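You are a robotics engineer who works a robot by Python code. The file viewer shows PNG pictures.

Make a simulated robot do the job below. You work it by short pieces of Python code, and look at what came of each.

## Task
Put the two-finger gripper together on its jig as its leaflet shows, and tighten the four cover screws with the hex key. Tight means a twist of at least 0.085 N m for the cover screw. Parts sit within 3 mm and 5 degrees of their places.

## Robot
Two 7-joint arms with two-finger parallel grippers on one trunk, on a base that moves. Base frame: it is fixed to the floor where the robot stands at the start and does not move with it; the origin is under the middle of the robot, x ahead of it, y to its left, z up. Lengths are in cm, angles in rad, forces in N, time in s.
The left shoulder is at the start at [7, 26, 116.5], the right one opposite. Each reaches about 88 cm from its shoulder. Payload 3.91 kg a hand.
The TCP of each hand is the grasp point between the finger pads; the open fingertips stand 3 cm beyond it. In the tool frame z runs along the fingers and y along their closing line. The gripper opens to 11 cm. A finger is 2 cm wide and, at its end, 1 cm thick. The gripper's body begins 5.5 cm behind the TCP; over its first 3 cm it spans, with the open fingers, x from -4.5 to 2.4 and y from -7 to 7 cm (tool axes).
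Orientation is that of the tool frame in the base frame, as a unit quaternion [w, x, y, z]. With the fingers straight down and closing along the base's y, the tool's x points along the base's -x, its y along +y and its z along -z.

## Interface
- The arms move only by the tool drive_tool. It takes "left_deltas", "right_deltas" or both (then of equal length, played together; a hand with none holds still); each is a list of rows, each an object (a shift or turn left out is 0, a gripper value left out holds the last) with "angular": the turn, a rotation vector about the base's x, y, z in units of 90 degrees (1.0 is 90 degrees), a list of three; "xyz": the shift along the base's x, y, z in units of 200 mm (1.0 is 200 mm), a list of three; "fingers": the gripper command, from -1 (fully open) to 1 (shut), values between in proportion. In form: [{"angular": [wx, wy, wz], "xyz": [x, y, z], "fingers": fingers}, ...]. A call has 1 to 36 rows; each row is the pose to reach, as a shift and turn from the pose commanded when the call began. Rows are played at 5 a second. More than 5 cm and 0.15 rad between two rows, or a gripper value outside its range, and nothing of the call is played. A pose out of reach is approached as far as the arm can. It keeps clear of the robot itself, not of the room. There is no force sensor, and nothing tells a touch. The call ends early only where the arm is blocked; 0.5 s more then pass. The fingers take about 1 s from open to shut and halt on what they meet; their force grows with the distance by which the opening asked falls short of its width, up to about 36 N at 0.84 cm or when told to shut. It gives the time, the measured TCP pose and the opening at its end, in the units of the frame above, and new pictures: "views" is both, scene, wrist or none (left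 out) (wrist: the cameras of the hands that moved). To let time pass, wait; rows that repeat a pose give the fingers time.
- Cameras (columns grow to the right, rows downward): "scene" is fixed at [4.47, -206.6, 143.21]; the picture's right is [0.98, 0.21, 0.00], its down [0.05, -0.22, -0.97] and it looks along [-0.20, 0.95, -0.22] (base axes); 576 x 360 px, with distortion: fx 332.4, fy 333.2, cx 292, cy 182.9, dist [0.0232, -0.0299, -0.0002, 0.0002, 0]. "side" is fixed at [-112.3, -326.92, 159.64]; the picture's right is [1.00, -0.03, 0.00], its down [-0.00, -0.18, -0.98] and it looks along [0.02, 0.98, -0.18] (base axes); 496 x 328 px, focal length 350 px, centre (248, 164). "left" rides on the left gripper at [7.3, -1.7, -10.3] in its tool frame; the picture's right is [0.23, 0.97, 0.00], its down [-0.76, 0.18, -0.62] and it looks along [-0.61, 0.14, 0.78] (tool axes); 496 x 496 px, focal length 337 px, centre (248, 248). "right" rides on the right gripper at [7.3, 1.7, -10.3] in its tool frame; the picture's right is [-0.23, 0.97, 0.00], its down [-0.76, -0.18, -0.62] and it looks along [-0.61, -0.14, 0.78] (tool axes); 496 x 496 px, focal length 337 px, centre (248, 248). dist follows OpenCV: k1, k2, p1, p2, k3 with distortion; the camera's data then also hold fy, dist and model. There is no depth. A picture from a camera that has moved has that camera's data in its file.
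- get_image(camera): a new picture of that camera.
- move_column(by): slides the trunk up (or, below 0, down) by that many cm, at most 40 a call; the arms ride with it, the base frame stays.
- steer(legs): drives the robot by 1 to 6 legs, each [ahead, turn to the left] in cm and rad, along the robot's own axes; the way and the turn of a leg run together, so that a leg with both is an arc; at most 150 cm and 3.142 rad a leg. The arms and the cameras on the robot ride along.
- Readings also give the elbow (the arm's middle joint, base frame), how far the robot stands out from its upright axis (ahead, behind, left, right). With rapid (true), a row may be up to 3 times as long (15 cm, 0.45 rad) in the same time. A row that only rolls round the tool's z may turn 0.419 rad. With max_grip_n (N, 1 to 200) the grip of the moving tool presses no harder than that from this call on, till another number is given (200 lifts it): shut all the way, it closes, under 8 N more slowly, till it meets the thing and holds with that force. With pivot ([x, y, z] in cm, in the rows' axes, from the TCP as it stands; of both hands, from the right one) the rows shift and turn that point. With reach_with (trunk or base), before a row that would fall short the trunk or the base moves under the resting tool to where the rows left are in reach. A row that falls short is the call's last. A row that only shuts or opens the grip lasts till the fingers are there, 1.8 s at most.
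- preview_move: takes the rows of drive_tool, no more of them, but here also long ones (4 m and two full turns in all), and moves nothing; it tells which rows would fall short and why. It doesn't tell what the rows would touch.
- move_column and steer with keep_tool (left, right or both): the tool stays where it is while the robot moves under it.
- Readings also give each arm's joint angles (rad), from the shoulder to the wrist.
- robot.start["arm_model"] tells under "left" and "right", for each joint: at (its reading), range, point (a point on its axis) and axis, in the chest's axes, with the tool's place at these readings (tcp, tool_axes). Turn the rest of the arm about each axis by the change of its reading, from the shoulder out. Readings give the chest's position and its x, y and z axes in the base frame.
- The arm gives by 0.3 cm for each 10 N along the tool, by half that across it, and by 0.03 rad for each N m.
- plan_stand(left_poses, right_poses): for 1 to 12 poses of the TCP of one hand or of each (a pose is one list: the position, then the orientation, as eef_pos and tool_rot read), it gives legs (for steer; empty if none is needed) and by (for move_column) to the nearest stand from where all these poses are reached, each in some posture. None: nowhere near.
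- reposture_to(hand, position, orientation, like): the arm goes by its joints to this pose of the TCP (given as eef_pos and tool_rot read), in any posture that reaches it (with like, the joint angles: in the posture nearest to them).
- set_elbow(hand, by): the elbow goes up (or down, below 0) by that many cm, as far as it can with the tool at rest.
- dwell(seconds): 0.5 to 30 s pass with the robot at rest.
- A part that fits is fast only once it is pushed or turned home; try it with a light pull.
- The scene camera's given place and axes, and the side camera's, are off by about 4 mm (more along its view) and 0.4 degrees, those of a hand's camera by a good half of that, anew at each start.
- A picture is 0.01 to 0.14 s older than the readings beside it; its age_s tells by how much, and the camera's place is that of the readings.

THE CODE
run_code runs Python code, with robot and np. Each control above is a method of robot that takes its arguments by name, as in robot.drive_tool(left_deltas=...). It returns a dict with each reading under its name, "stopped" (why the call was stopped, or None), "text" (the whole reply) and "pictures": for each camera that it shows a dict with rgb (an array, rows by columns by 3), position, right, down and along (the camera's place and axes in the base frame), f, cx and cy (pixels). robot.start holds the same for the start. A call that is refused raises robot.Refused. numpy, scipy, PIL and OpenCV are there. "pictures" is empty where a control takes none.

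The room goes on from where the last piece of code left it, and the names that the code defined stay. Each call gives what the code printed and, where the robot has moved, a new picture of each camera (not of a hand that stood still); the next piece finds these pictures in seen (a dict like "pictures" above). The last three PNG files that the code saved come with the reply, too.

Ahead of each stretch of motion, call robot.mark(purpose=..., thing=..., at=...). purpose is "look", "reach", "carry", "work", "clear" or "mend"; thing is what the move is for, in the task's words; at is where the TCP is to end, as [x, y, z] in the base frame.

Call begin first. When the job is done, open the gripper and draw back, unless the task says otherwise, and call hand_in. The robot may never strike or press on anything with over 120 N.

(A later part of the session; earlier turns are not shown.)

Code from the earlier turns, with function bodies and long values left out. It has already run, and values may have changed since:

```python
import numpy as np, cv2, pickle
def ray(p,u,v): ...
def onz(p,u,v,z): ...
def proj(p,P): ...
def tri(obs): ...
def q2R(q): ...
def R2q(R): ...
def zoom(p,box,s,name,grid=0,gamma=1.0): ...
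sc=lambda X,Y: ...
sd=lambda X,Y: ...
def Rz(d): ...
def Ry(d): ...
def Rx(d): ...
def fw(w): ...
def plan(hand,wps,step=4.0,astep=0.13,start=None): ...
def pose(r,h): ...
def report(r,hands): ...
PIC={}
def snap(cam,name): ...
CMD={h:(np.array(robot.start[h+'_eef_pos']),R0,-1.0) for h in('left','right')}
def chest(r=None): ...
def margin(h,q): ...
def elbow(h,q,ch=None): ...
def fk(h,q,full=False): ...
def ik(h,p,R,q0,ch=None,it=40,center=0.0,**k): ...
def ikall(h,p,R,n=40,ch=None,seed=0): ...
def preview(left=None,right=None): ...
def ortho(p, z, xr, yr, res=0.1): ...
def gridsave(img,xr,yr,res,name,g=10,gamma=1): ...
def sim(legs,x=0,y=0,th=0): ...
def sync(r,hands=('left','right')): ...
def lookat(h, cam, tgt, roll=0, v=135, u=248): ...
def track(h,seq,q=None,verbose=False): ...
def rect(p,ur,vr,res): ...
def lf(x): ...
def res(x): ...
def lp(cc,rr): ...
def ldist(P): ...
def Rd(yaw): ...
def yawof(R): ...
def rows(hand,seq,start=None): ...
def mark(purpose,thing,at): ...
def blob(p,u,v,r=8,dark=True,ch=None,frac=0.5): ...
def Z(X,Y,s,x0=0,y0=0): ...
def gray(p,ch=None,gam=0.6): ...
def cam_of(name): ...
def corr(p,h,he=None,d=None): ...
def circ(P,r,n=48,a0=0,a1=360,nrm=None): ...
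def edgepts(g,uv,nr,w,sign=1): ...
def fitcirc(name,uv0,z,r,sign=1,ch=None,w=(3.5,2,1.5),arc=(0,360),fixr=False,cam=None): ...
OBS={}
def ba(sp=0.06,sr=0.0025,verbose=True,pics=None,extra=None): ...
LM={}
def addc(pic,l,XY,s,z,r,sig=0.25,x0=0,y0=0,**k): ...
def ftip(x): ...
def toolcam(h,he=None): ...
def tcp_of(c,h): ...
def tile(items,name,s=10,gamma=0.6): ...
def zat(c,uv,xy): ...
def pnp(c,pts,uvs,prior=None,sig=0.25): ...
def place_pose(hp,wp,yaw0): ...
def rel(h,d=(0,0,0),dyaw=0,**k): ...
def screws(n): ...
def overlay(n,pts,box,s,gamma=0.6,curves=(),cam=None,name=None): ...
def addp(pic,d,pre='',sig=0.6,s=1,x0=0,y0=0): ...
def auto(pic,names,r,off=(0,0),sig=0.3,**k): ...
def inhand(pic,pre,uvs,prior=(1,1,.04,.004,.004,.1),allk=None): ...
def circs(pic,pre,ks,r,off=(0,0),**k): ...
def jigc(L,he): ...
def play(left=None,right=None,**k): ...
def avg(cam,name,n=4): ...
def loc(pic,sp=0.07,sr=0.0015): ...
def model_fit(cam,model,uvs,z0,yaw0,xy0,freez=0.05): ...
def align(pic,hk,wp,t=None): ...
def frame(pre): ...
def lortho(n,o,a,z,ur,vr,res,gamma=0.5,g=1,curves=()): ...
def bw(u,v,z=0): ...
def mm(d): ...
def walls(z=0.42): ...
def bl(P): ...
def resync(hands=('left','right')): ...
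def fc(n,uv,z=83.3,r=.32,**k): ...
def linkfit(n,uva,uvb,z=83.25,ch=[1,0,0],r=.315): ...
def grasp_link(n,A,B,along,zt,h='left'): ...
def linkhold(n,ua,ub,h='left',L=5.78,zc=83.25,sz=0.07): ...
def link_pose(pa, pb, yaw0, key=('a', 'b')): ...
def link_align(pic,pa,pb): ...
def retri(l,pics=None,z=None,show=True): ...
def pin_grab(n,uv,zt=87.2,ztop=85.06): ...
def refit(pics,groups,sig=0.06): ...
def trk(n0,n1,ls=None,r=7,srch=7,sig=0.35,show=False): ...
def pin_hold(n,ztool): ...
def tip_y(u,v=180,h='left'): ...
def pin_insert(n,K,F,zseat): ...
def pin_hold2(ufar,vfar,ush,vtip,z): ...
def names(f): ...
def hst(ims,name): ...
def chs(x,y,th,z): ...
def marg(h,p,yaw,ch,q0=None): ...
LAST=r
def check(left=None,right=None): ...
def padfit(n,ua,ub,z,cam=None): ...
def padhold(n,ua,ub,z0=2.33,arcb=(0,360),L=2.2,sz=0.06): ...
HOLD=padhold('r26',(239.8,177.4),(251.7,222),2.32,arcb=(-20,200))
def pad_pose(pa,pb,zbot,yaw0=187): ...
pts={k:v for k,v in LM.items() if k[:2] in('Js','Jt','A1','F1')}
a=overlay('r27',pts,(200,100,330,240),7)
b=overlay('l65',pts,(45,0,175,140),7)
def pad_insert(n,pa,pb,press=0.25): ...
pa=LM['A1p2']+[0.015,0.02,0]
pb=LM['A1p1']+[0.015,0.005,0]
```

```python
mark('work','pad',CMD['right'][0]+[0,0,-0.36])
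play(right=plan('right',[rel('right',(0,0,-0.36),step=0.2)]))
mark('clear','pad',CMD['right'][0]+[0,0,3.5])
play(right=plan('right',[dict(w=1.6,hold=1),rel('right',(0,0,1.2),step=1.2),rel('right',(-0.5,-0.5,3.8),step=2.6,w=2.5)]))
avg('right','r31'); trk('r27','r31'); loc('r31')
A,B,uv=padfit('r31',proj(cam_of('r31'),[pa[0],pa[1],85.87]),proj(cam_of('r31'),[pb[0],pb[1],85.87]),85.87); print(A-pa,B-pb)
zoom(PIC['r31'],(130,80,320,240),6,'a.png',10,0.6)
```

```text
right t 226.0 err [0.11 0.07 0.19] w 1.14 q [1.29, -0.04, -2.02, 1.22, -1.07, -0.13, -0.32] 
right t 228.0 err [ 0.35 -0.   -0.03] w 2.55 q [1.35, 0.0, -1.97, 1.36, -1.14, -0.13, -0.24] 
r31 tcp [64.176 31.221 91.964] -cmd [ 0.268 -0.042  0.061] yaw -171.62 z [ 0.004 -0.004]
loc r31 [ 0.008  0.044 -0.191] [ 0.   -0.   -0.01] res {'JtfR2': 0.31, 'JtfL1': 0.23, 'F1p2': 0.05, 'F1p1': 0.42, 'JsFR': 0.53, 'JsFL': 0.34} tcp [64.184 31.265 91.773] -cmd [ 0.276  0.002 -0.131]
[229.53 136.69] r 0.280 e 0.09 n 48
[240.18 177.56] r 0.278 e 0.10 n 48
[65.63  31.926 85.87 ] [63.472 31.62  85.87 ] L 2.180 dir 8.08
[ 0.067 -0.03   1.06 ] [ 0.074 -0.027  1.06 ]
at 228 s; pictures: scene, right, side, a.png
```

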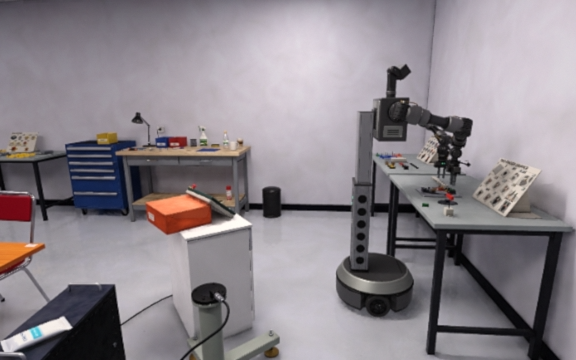

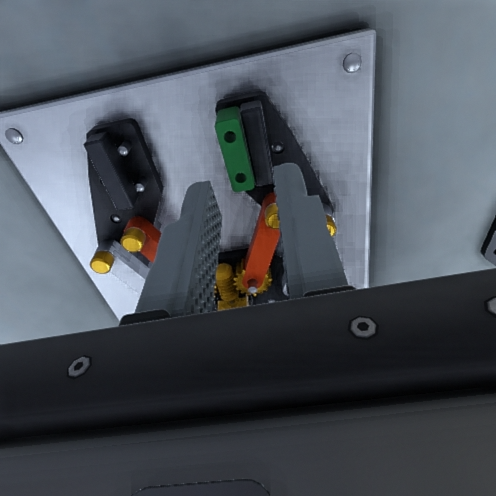

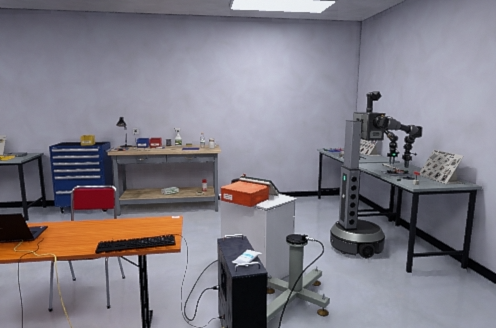

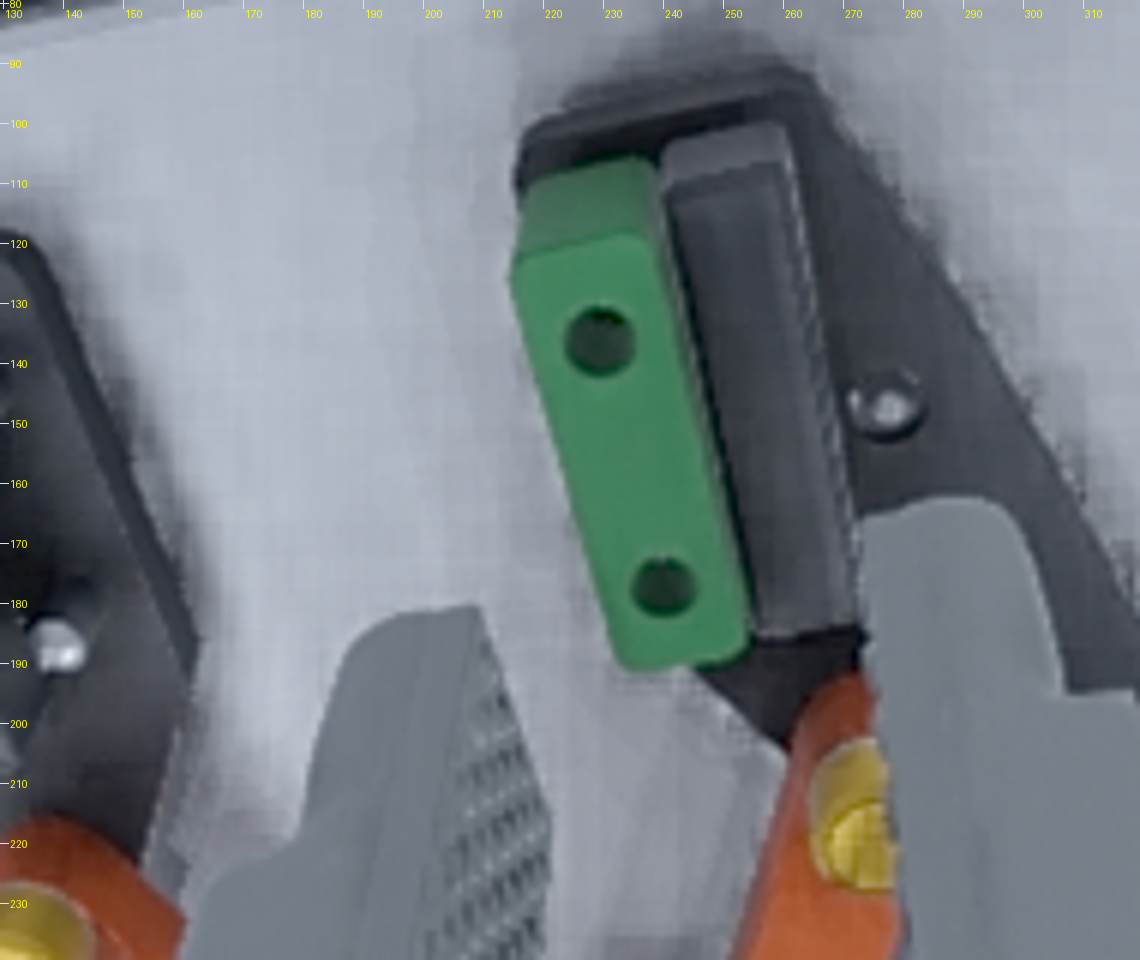

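```python
hp=np.array([42.47,-0.5,88.9])
seq=plan('right',[dict(p=[55,14,92.0],R=Rd(181),step=4.3),dict(p=hp+[1.0,1.0,2.0],R=Rd(171.3),step=4.0),dict(p=hp,step=1.5)])
print(track('right',seq))
if check(right=seq):
    mark('reach','pad',hp)
    play(right=seq)
    avg('right','r32')
    zoom(PIC['r32'],(190,110,320,240),7,'a.png',10,0.6)
```

```text
(array([ 1.075,  0.924, -2.089,  2.273, -0.965, -0.793, -0.143]), np.float64(0.19207364068455934), np.float64(0.0022421236471153465))
every row is in reach
right t 231.1 err [ 0.18 -0.11 -0.02] w 2.55 q [1.13, 0.91, -2.18, 2.27, -0.9, -0.79, -0.15] 
r32 tcp [42.68  -0.539 88.864] -cmd [ 0.21  -0.039 -0.036] yaw 171.30 z [0.005 0.003]
at 231 s; pictures: scene, right, side, a.png
```

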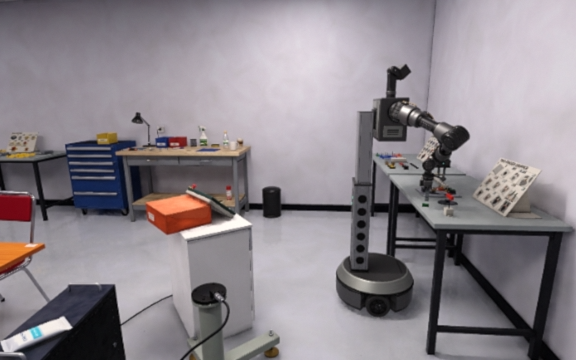

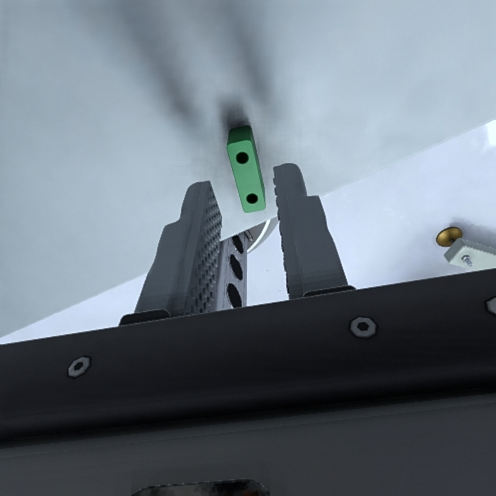

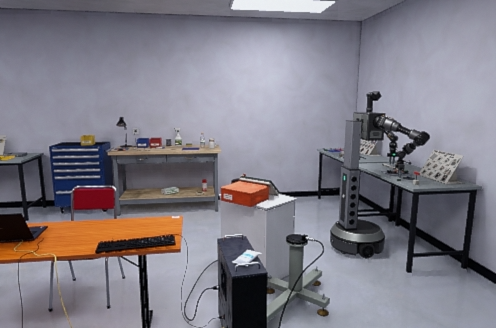

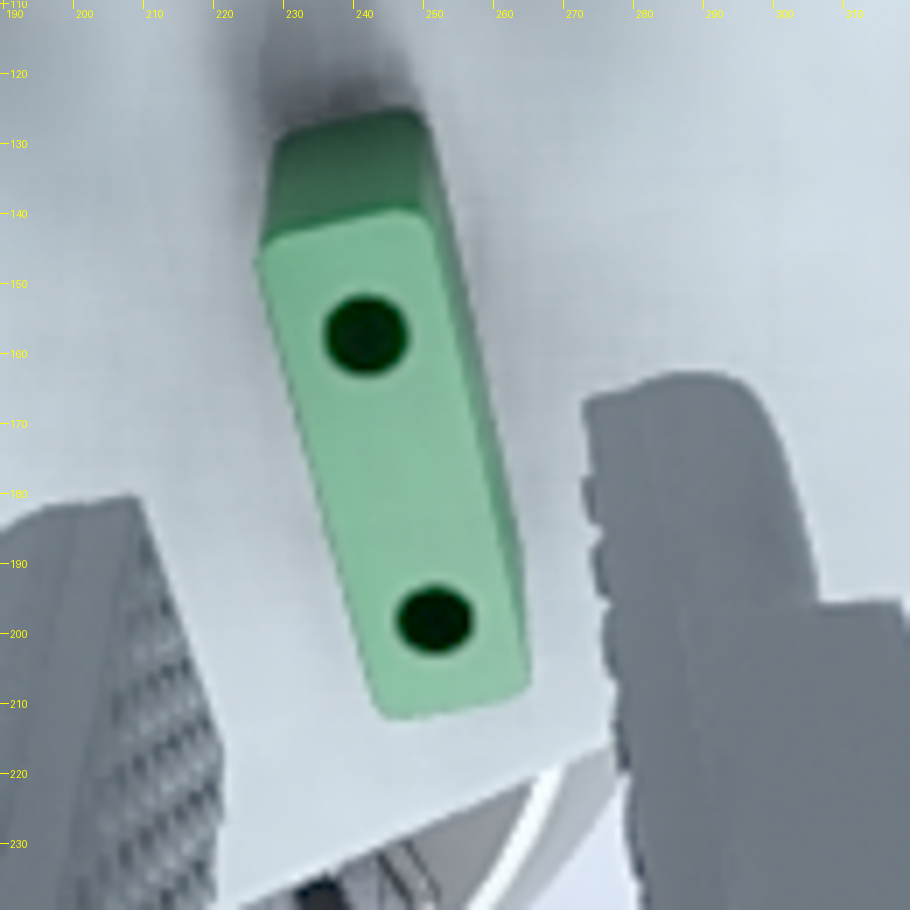

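```python
A,B,uv=padfit('r32',(241.8,157.3),(251.6,198),84.0)
t,R=tcp_of(cam_of('r32'),'right'); m=(A+B)/2; e=A-B
dy=(np.degrees(np.arctan2(e[1],e[0]))-0.5+180-yawof(R)+180)%360-180
d=np.array([m[0]-t[0],m[1]-t[1],-2.40]); print(d,dy)
assert np.abs(d[:2]).max()<0.5 and abs(dy)<3
mark('reach','pad',CMD['right'][0]+d)
play(right=plan('right',[rel('right',d,dy,step=1.3),dict(w=0)]))
avg('right','r33')
zoom(PIC['r33'],(190,120,320,250),7,'a.png',10,0.6)
```

```text
[241.84 157.54] r 0.275 e 0.09 n 48
[251.66 198.21] r 0.269 e 0.10 n 48
[43.491 -0.626 84.   ] [41.321 -0.271 84.   ] L 2.198 dir -9.29
[-0.274  0.09  -2.4  ] -1.091624015822731
right t 232.3 err [ 0.13 -0.15  0.18] w 1.14 q [1.06, 0.9, -2.17, 2.2, -0.83, -0.8, -0.22] 
r33 tcp [42.433 -0.567 86.592] -cmd [ 0.237 -0.156  0.092] yaw 170.38 z [ 0.003 -0.001]
at 232 s; pictures: scene, right, side, a.png
```

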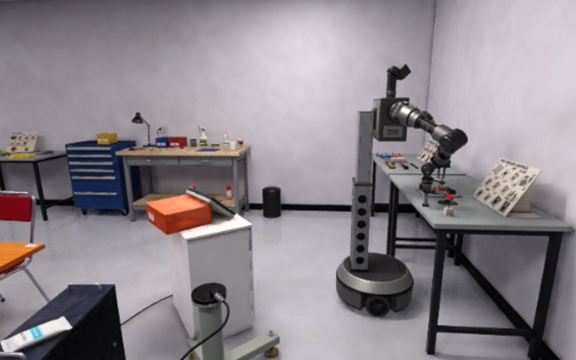

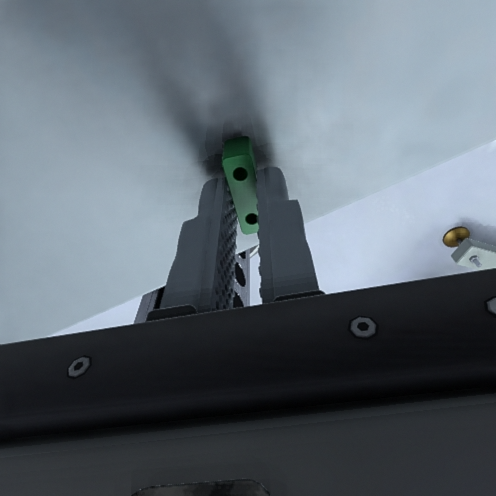

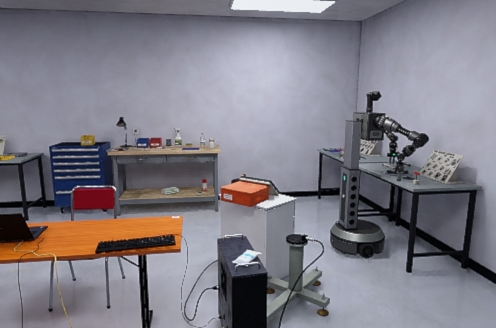

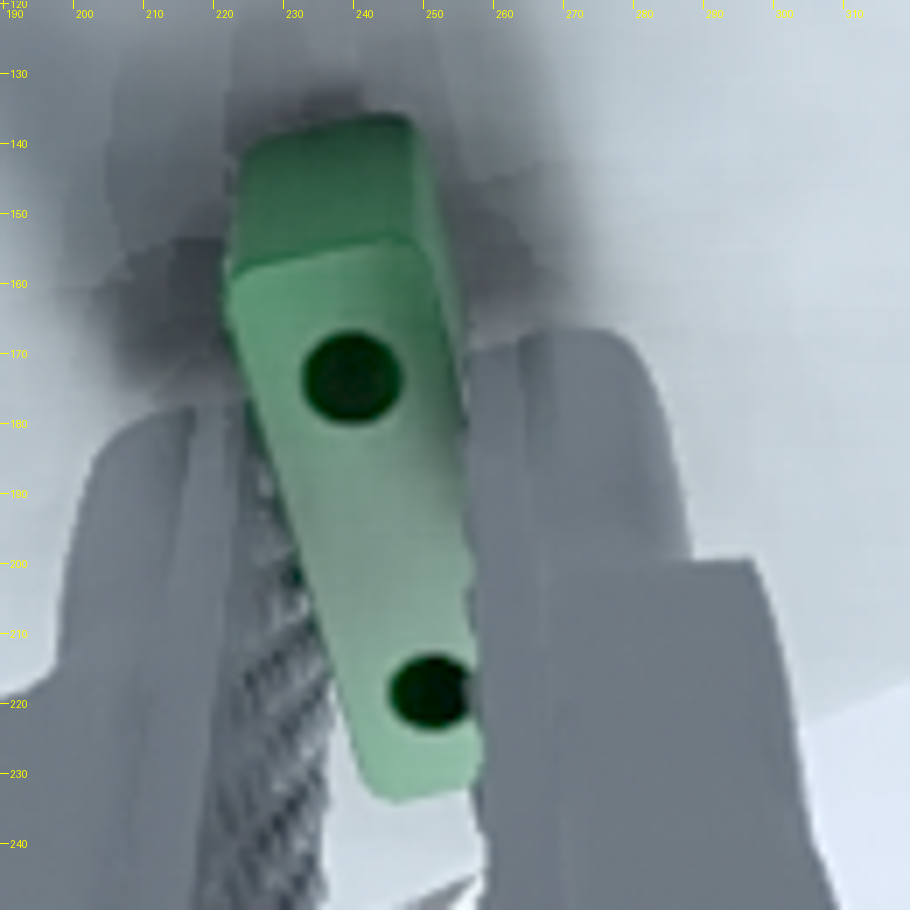

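```python
HOLD=padhold('r33',(239.8,173.4),(251.5,218.3),2.56,arcb=(-20,200))
pa=LM['F1p2']+[-0.015,-0.005,0]; pb=LM['F1p1']+[-0.015,0,0]
ph,Rg=pad_pose(pa,pb,85.4); ph=ph+[-0.1,-0.03,0]; print(ph,yawof(Rg))
p0=CMD['right'][0]
seq=plan('right',[rel('right',(0,0,1.0),step=1.0),dict(p=p0+[2.0,2.0,4.2],step=2.6),dict(p=[55,15,92.0],R=Rd(181),step=4.2),dict(p=[ph[0]-0.3,ph[1]-1.2,92.0],R=Rg,step=4.2),dict(p=ph,step=1.3)])
if check(right=seq):
    mark('carry','pad',ph)
    play(right=seq)
    avg('right','r34')
    pts={k:v for k,v in LM.items() if k[:2] in('Js','Jt','A1','F1')}
    overlay('r34',pts,(90,20,496,300),4,name='a.png')
```

```text
(array([239.783, 173.724]), np.float64(0.2880507455672094), 0.09639350096996392, 48) (array([251.206, 218.612]), np.float64(0.27008575132033297), 0.0069592987537638595, 48)
a [1.13  0.015 2.52 ] b [-1.079 -0.006  2.52 ] L 2.209
[63.741 37.478 89.92 ] -172.0748310339692
every row is in reach
right t 236.2 err [ 0.06 -0.06  0.05] w 1.14 q [1.3, -0.18, -2.0, 1.1, -1.11, -0.08, -0.27] 
r34 tcp [63.89  37.364 89.829] -cmd [ 0.149 -0.115 -0.091] yaw -172.29 z [ 0.011 -0.001]
at 236 s; pictures: scene, right, side, a.png
```

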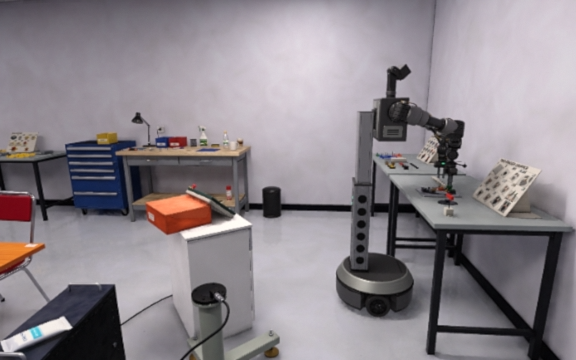

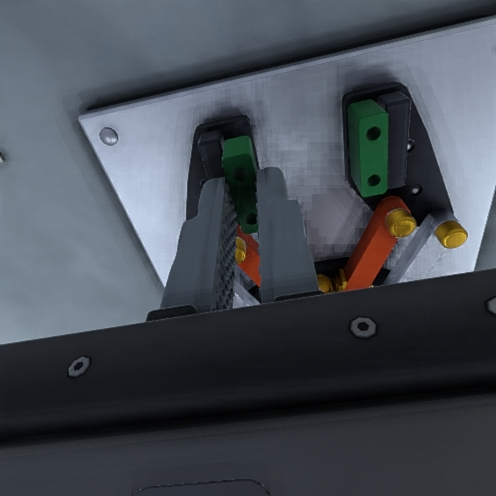

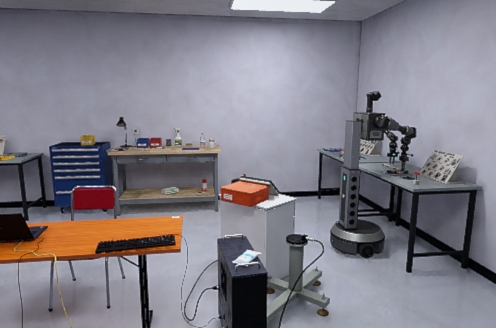

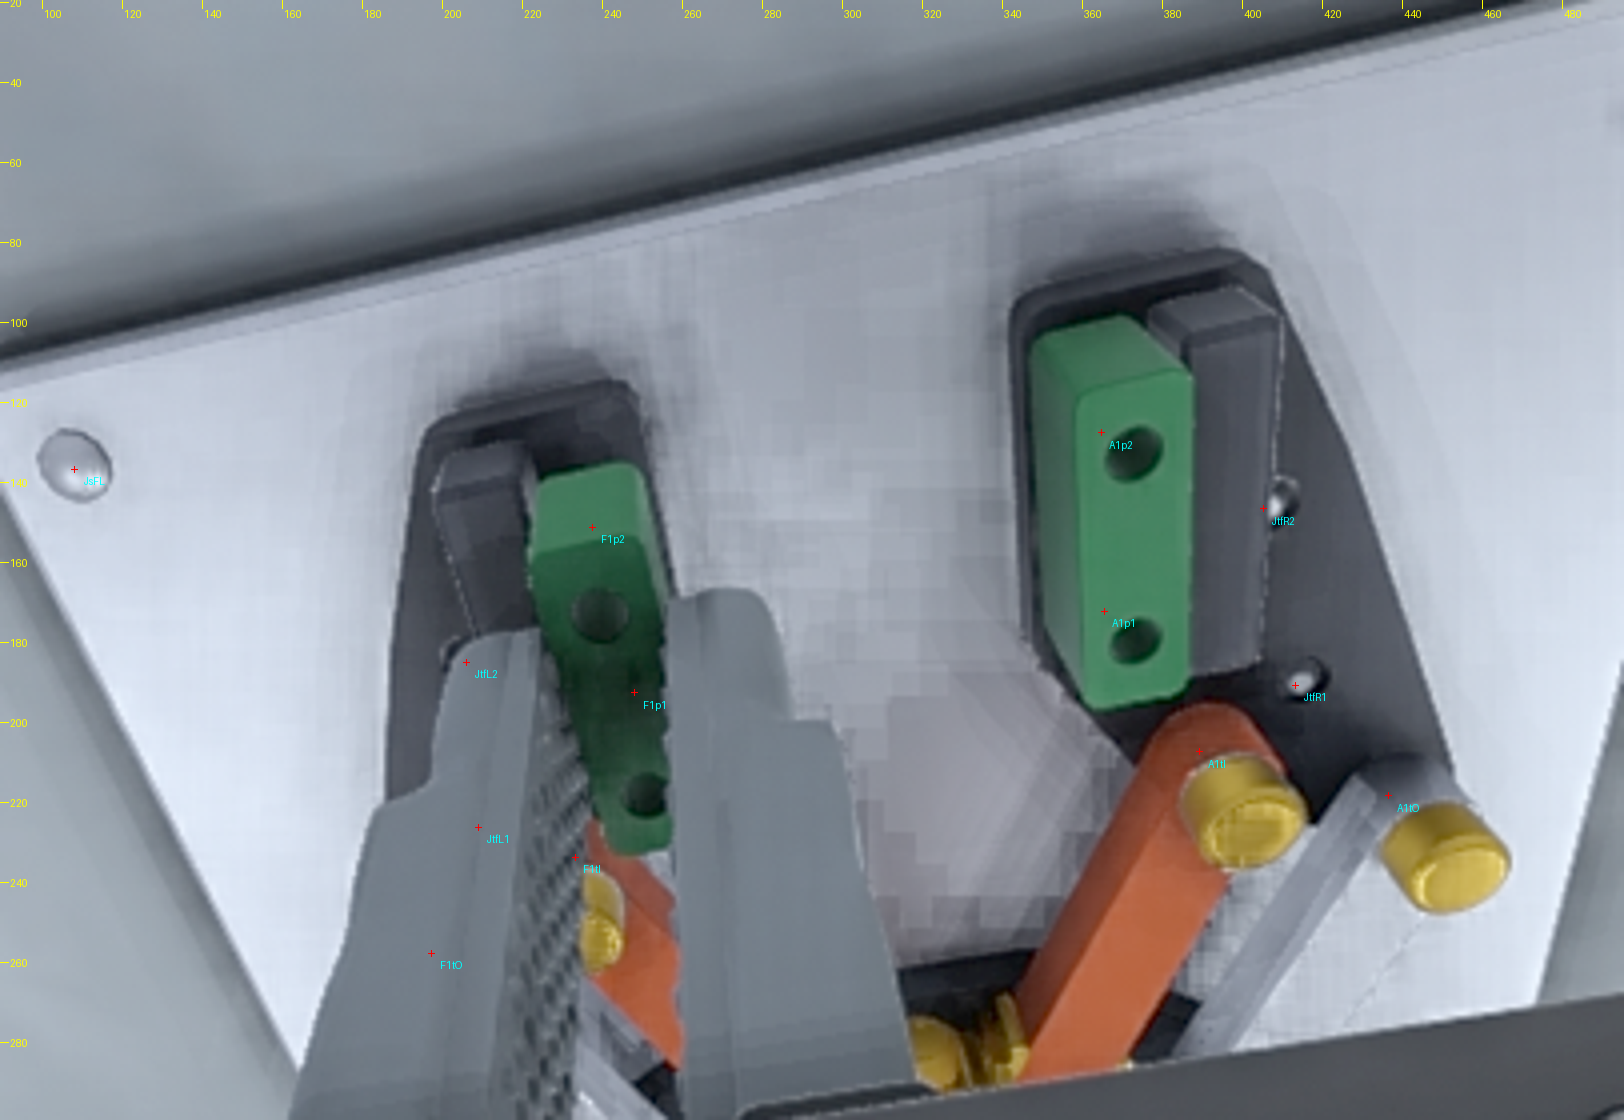

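```python
A,B,uv=padfit('r31',(229.5,136.7),(240.2,177.6),85.75); LM['P1a']=A; LM['P1b']=B; OBS[('r31','P1a')]=(*uv[0],0.25); OBS[('r31','P1b')]=(*uv[1],0.25)
addc('r34','P1a',(1133,453),4,85.75,0.27,x0=90,y0=20,ch=[0,1,0]); addc('r34','P1b',(1136,640),4,85.75,0.27,x0=90,y0=20,ch=[0,1,0])
addp('r34',{'JtfR1':(1301,685)},'',0.4,4,90,20); addp('r34',{'JtfR2':(1274,506),'JsFL':(75,465)},'',0.6,4,90,20)
loc('r34')
for l in ('P1a','P1b'): print(tri([(cam_of(n),*OBS[(n,l)][:2]) for n in('r31','r34')]))
H2=padhold('r34',(239.8,173.4),(251.5,218.3),2.52,arcb=(-20,200),sz=0.01)
t,R=tcp_of(cam_of('r34'),'right'); print(t+R.apply(HOLD['a']+[0,0,1.9]),t+R.apply(HOLD['b']+[0,0,1.9]),pa,pb)
```

```text
[229.54 136.7 ] r 0.282 e 0.10 n 48
[240.18 177.56] r 0.280 e 0.10 n 48
[65.587 31.936 85.75 ] [63.412 31.627 85.75 ] L 2.197 dir 8.08
r34 P1a [373.039 133.246] r 0.290 e 0.11 n 48
r34 P1b [373.476 180.037] r 0.282 e 0.09 n 48
loc r34 [-0.055  0.059 -0.063] [ 0.01 -0.    0.01] res {'P1a': 0.07, 'P1b': 0.09, 'JtfR1': 0.58, 'JtfR2': 0.95, 'JsFL': 0.22} tcp [63.834 37.422 89.766] -cmd [ 0.093 -0.056 -0.154]
(array([65.588, 31.936, 85.747]), [0.0013467735555199244, 0.0013467735555235238])
(array([63.416, 31.627, 85.753]), [0.001713237770584731, 0.0017132377705826808])
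(array([239.946, 173.567]), np.float64(0.3107133846042083), 0.2167710211193368, 44) (array([252.207, 218.061]), np.float64(0.27008560190410363), 0.3483497887657384, 48)
a [1.135 0.023 2.521] b [-1.061  0.043  2.521] L 2.196
[65.004 37.555 85.358] [62.812 37.279 85.334] [64.958 37.649 84.809] [62.775 37.366 84.81 ]
at 236 s; pictures: none, as the robot has not moved
```

```python
ok=pad_insert('r34',pa,pb,press=0.3)
avg('right','r35'); trk('r34','r35'); loc('r35')
t,R=tcp_of(cam_of('r35'),'right'); print('top',t+R.apply(HOLD['a']))
if ok and t[2]-2.52<85.95:
    play(right=plan('right',[rel('right',(0,0,-0.65),step=0.33,hold=1)]))
    avg('right','r36',2); trk('r35','r36'); loc('r36')
    play(right=plan('right',[rel('right',(0,0,1.1),step=0.37)]))
    avg('right','r37'); trk('r35','r37'); loc('r37')
    hst([zoom(PIC[n],(180,105,290,245),5,'/tmp/t.bmp',10,0.6) for n in ('r35','r36','r37')],'a.png')
```

```text
bottom [63.909 37.417 85.246] shift [-0.043  0.09 ] dyaw 0.21
right t 237.2 err [ 0.13 -0.04  0.83] w 1.14 q [1.3, -0.19, -2.01, 1.08, -1.11, -0.07, -0.3] 
blocked?
r35 tcp [63.82  37.54  89.751] -cmd [ 0.121 -0.029  0.777] yaw -171.66 z [0.01  0.004]
loc r35 [ 0.02   0.009 -0.133] [ 0.   -0.    0.01] res {'P1a': 0.15, 'P1b': 0.34, 'JtfR1': 0.57, 'JtfR2': 0.79, 'JsFL': 0.1} tcp [63.84  37.549 89.618] -cmd [ 0.141 -0.019  0.643]
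top [64.984 37.708 87.109]
at 237 s; pictures: scene, side
```

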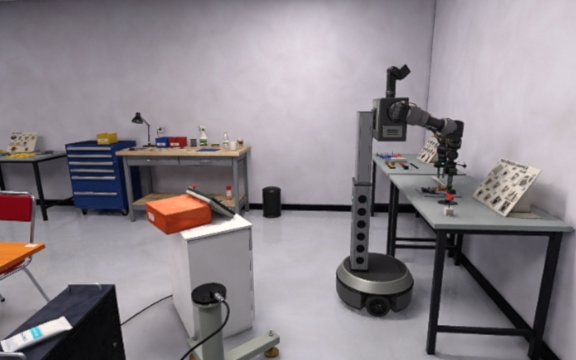

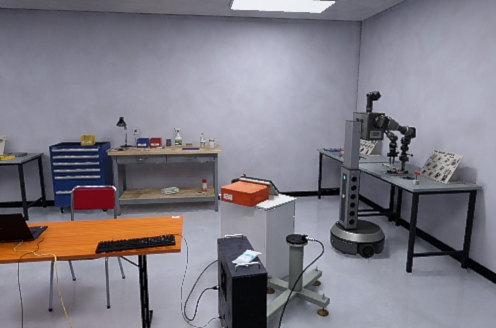

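```python
t,R=tcp_of(cam_of('r35'),'right')
def padbox(t,R,z,H=None):
    H=H or HOLD; m=(H['a']+H['b'])/2; e=(H['a']-H['b']); e/=np.linalg.norm(e); n=np.cross([0,0,1],e)
    return np.array([t+R.apply(m+e*a*1.875+n*b*0.575+[0,0,z]) for a,b in ((1,1),(1,-1),(-1,-1),(-1,1),(1,1))])
a=overlay('r35',{k:LM[k] for k in('F1p1','F1p2')},(185,105,285,245),8,gamma=0.5,curves=[padbox(t,R,0),padbox(t,R,1.9)])
b=zoom(PIC['r35'],(185,105,285,245),8,'/tmp/t.bmp',10,0.5)
hst([a,b],'a.png')
oF=(LM['F1p1']+LM['F1p2'])/2; aF=np.degrees(np.arctan2(*(LM['F1p2']-LM['F1p1'])[1::-1])); print(aF)
hst([lortho(n,oF*[1,1,0],aF,85.27,(-3,3),(-1.5,2.5),0.009,g=0.5) for n in('r27','r31','l65','r35')],'b.png')
```

```text
7.495714364792188
at 237 s; pictures: a.png, b.png
```

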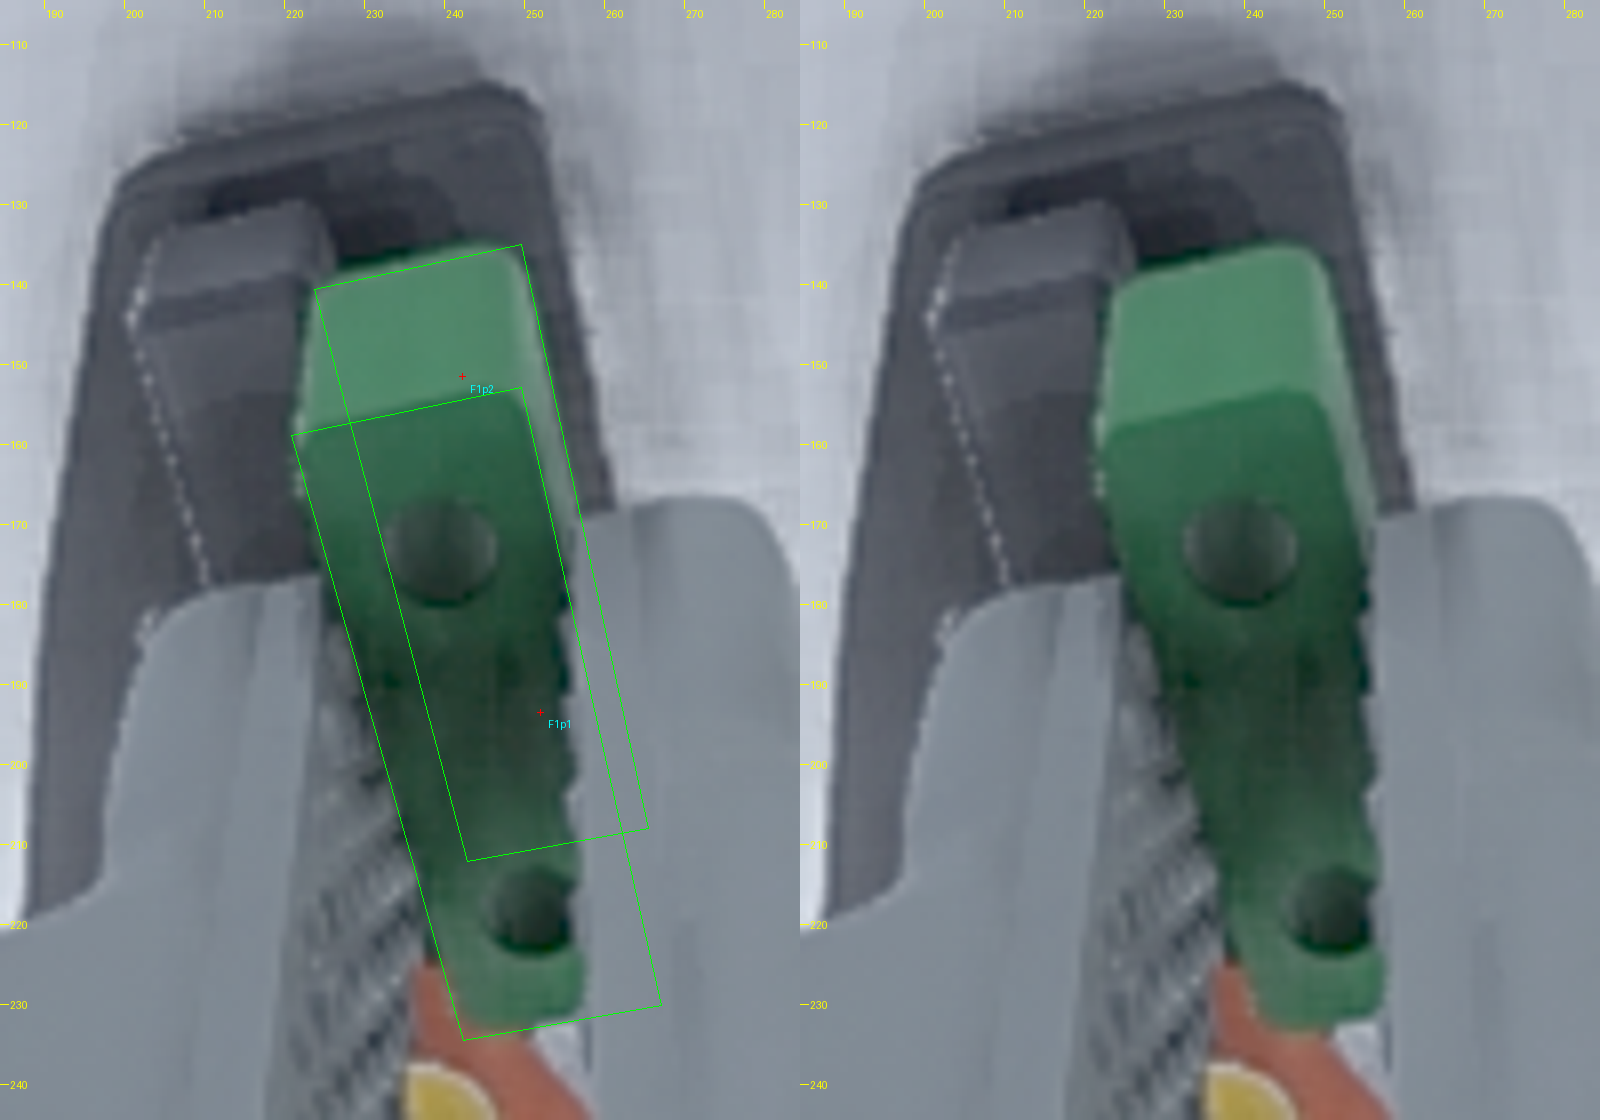

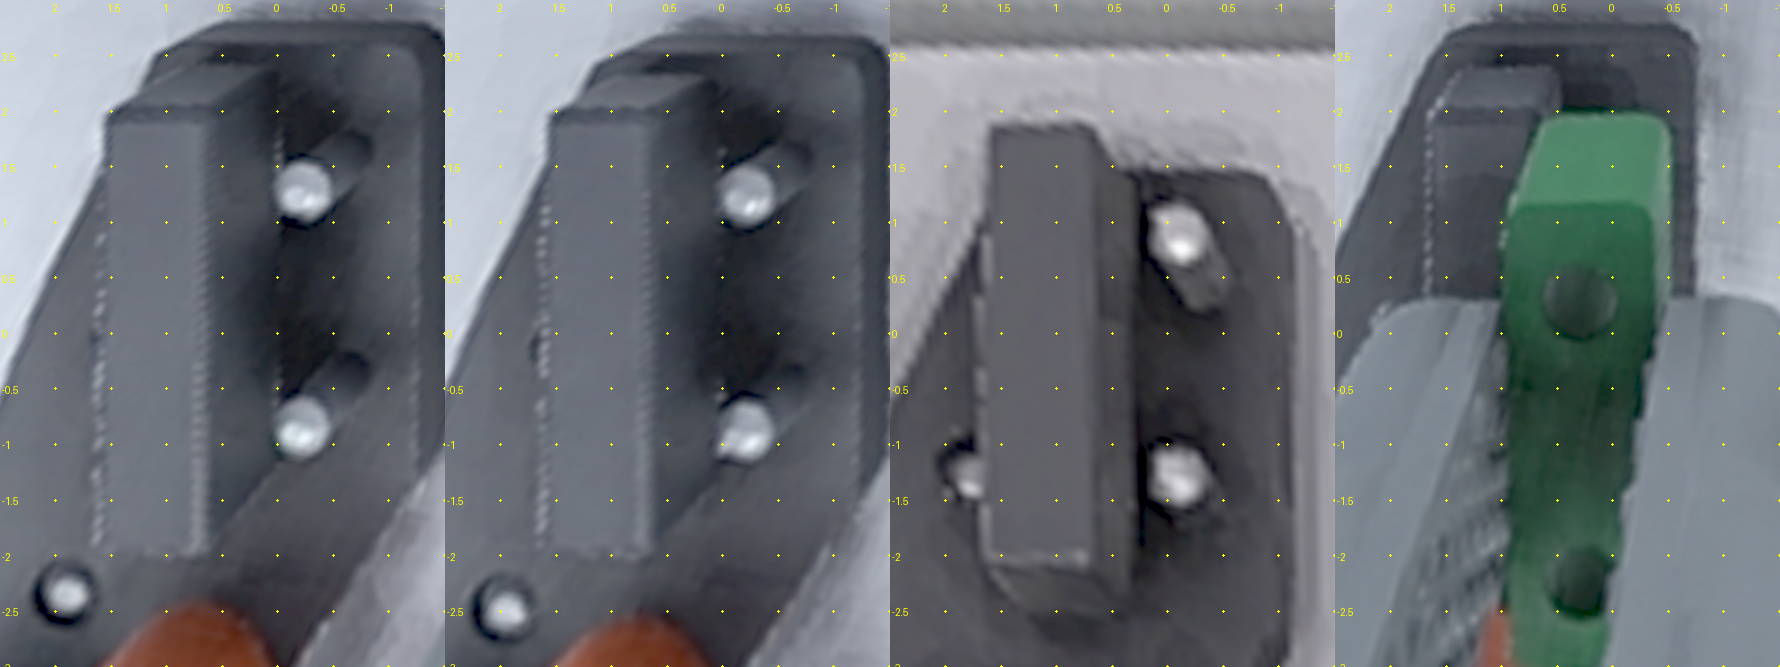

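```python
lat=Rz(7.5).apply([0,-0.12,0])+[-0.02,0,0]
mark('mend','pad',CMD['right'][0]+lat)
play(right=plan('right',[rel('right',(0,0,0.9),step=0.45),rel('right',lat+[0,0,0.9],hold=1),rel('right',lat+[0,0,0.0],step=0.3)]))
avg('right','r36'); trk('r34','r36'); loc('r36')
t,R=tcp_of(cam_of('r36'),'right'); print('a',t+R.apply(HOLD['a']+[0,0,1.9]),'b',t+R.apply(HOLD['b']+[0,0,1.9]),pa,pb)
```

```text
right t 238.8 err [0.19 0.02 0.42] w 1.14 q [1.29, -0.19, -2.01, 1.07, -1.11, -0.07, -0.3] 
r36 tcp [63.908 37.535 89.439] -cmd [0.214 0.085 0.464] yaw -171.78 z [ 0.005 -0.001]
loc r36 [-0.026 -0.117 -0.121] [ 0.01 -0.    0.02] res {'P1a': 0.14, 'P1b': 0.23, 'JtfR1': 0.64, 'JtfR2': 1.09, 'JsFL': 0.2} tcp [63.882 37.418 89.318] -cmd [ 0.188 -0.032  0.343]
a [65.026 37.56  84.903] b [62.837 37.265 84.892] [64.958 37.649 84.809] [62.775 37.366 84.81 ]
at 239 s; pictures: scene, side
```

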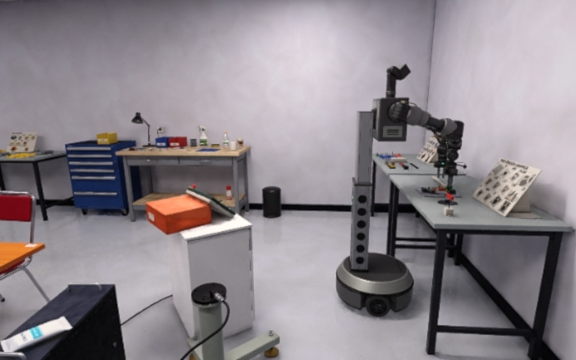

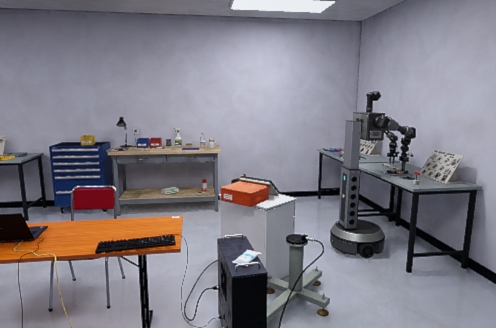

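```python
lat=np.array([-0.075,0.10,0])
mark('mend','pad',CMD['right'][0]+lat)
play(right=plan('right',[rel('right',(0,0,0.42)),rel('right',lat+[0,0,0.42],hold=1),rel('right',lat+[0,0,-0.1],step=0.18)]))
avg('right','r37'); trk('r34','r37'); loc('r37')
t,R=tcp_of(cam_of('r37'),'right'); print('a',t+R.apply(HOLD['a']+[0,0,1.9]),'b',t+R.apply(HOLD['b']+[0,0,1.9]),pa,pb)
zoom(PIC['r37'],(185,105,285,245),6,'a.png',10,0.5)
```

```text
right t 240.2 err [ 0.01 -0.07 -0.04] w 1.14 q [1.28, -0.2, -2.02, 1.06, -1.1, -0.08, -0.3] 
r37 tcp [63.782 37.508 88.822] -cmd [ 0.163 -0.041 -0.053] yaw -171.69 z [ 0.005 -0.003]
loc r37 [-0.069  0.039 -0.133] [ 0.01 -0.    0.01] res {'P1a': 0.19, 'P1b': 0.18, 'JtfR1': 0.67, 'JtfR2': 1.36, 'JsFL': 0.16} tcp [63.713 37.547 88.689] -cmd [ 0.094 -0.003 -0.185]
a [64.855 37.684 84.274] b [62.666 37.386 84.264] [64.958 37.649 84.809] [62.775 37.366 84.81 ]
at 240 s; pictures: scene, right, side, a.png
```

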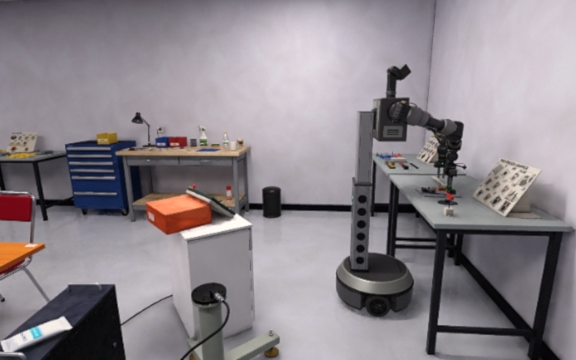

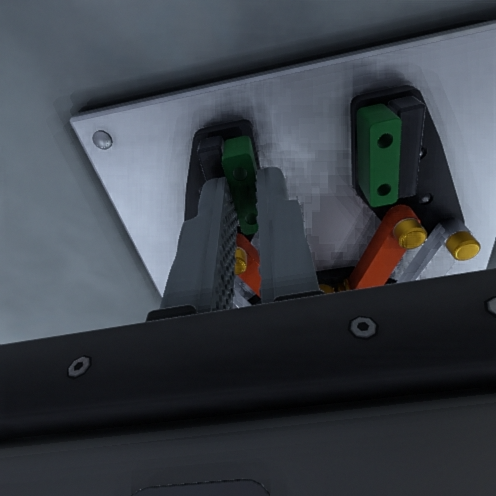

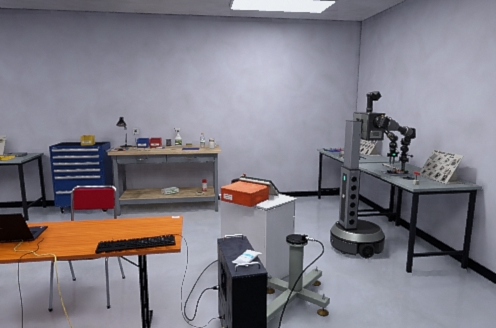

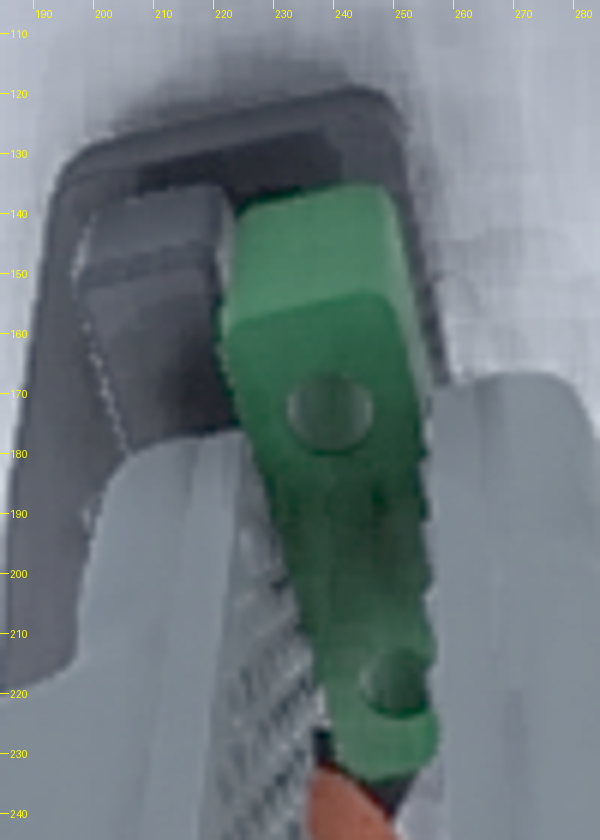

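```python
mark('work','pad',CMD['right'][0]+[0.03,0,-0.42])
play(right=plan('right',[rel('right',(0.03,0,-1.25),step=0.32,hold=1)]))
avg('right','r38',2); trk('r37','r38'); loc('r38')
play(right=plan('right',[rel('right',(0,0,1.15),step=0.39)]))
avg('right','r39'); trk('r37','r39'); loc('r39')
hst([zoom(PIC[n],(180,105,290,245),5,'/tmp/t.bmp',10,0.6) for n in ('r37','r38','r39')],'a.png')
```

```text
right t 241.3 err [ 0.15 -0.02  0.77] w 1.14 q [1.27, -0.21, -2.02, 1.03, -1.09, -0.07, -0.32] 
r38 tcp [63.884 37.616 88.416] -cmd [0.235 0.066 0.791] yaw -171.78 z [ 0.007 -0.003]
loc r38 [-0.081 -0.041 -0.175] [0.02 0.   0.02] res {'P1a': 0.28, 'P1b': 0.15, 'JtfR1': 0.65, 'JtfR2': 2.03, 'JsFL': 0.38} tcp [63.803 37.575 88.241] -cmd [0.154 0.025 0.616]
right t 242.3 err [ 0.24 -0.07  0.1 ] w 1.14 q [1.28, -0.2, -2.01, 1.06, -1.1, -0.08, -0.3] 
r39 tcp [63.736 37.495 88.676] -cmd [ 0.087 -0.055 -0.098] yaw -171.71 z [ 0.004 -0.002]
loc r39 [-0.035  0.008 -0.035] [ 0.01 -0.    0.01] res {'P1a': 0.12, 'P1b': 0.23, 'JtfR1': 0.7, 'JtfR2': 1.43, 'JsFL': 0.14} tcp [63.701 37.503 88.641] -cmd [ 0.052 -0.047 -0.134]
at 242 s; pictures: scene, side, a.png
```

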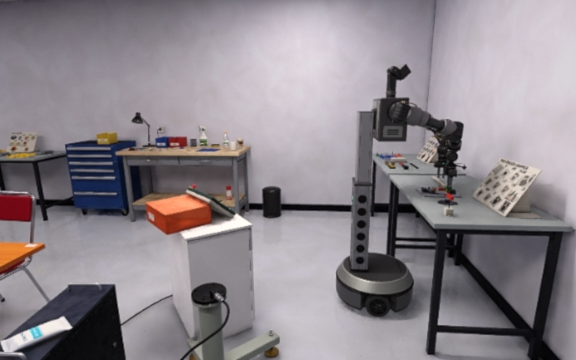

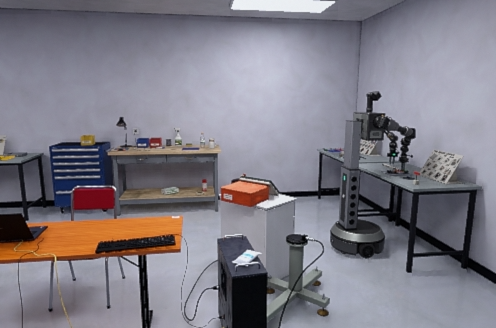

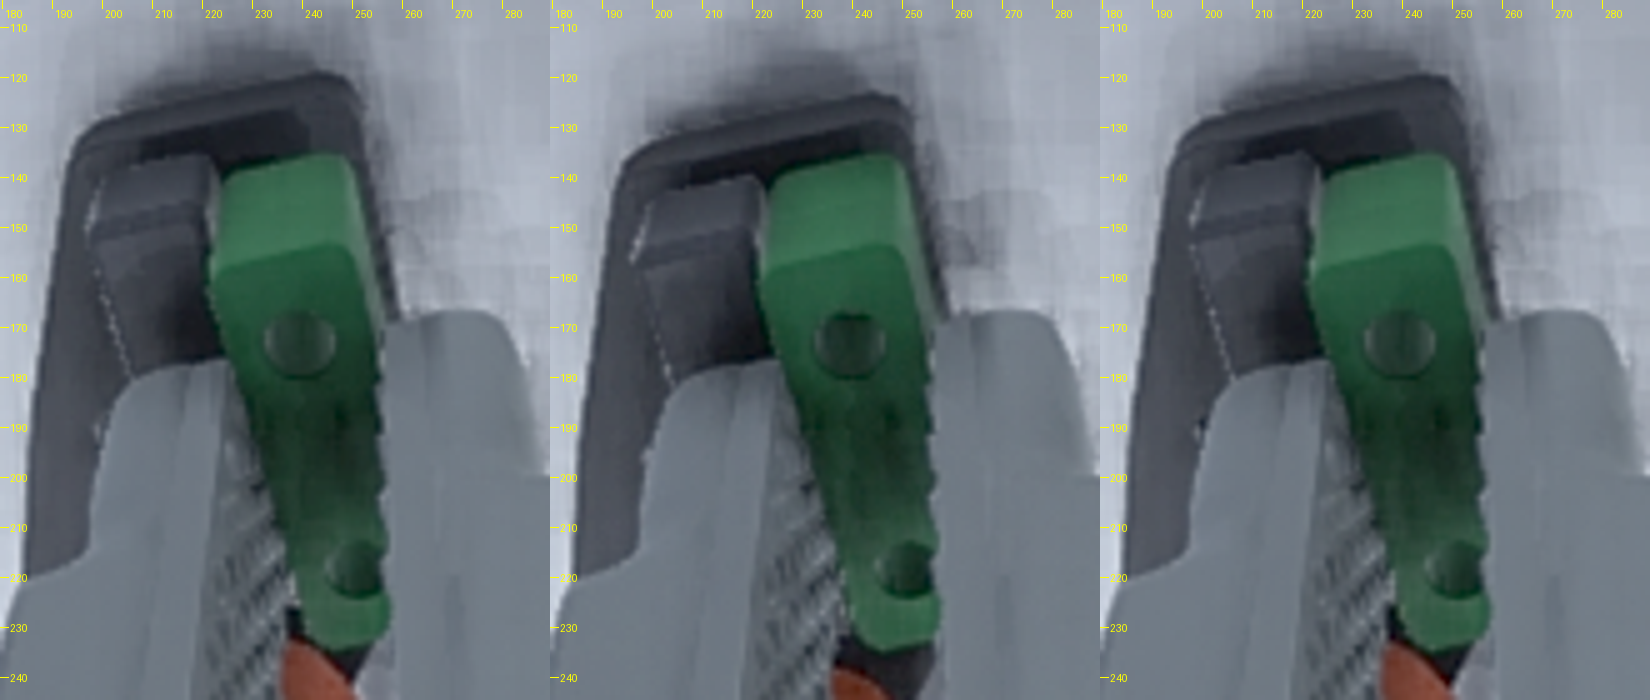

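```python
mark('work','pad',CMD['right'][0]+[0,0,-0.5])
play(right=plan('right',[rel('right',(0,0,-0.5),step=0.25)]))
mark('clear','pad',CMD['right'][0]+[-0.5,-1.5,4])
play(right=plan('right',[dict(w=1.6,hold=1),rel('right',(0,0,1.2),step=1.2),rel('right',(-1.0,-2.5,4.3),-8,step=2.6,w=3.7)]))
avg('right','r40'); trk('r31','r40'); loc('r40')
A,B,uv=padfit('r40',proj(cam_of('r40'),[pa[0],pa[1],85.75]),proj(cam_of('r40'),[pb[0],pb[1],85.75]),85.75); print(A-pa,B-pb)
zoom(PIC['r40'],(80,40,400,320),4,'a.png',10,0.6)
```

```text
right t 242.9 err [ 0.18 -0.07 -0.  ] w 1.14 q [1.27, -0.2, -2.02, 1.04, -1.09, -0.07, -0.32] 
right t 244.9 err [ 0.05 -0.1   0.06] w 3.77 q [1.34, -0.09, -1.94, 1.3, -1.18, -0.14, -0.07] 
r40 tcp [62.924 35.009 92.552] -cmd [ 0.275 -0.041 -0.023] yaw -179.88 z [ 0.01  -0.001]
loc r40 [-0.094 -0.013 -0.057] [-0.01 -0.    0.  ] res {'JtfR2': 0.6, 'JsFL': 0.25, 'P1a': 0.24, 'P1b': 0.5} tcp [62.83  34.996 92.495] -cmd [ 0.181 -0.054 -0.08 ]
[183.84 129.92] r 0.284 e 0.10 n 48
[203.16 168.71] r 0.278 e 0.11 n 48
[64.935 37.697 85.75 ] [62.752 37.382 85.75 ] L 2.205 dir 8.20
[-0.023  0.048  0.941] [-0.023  0.016  0.94 ]
at 245 s; pictures: scene, right, side, a.png
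```

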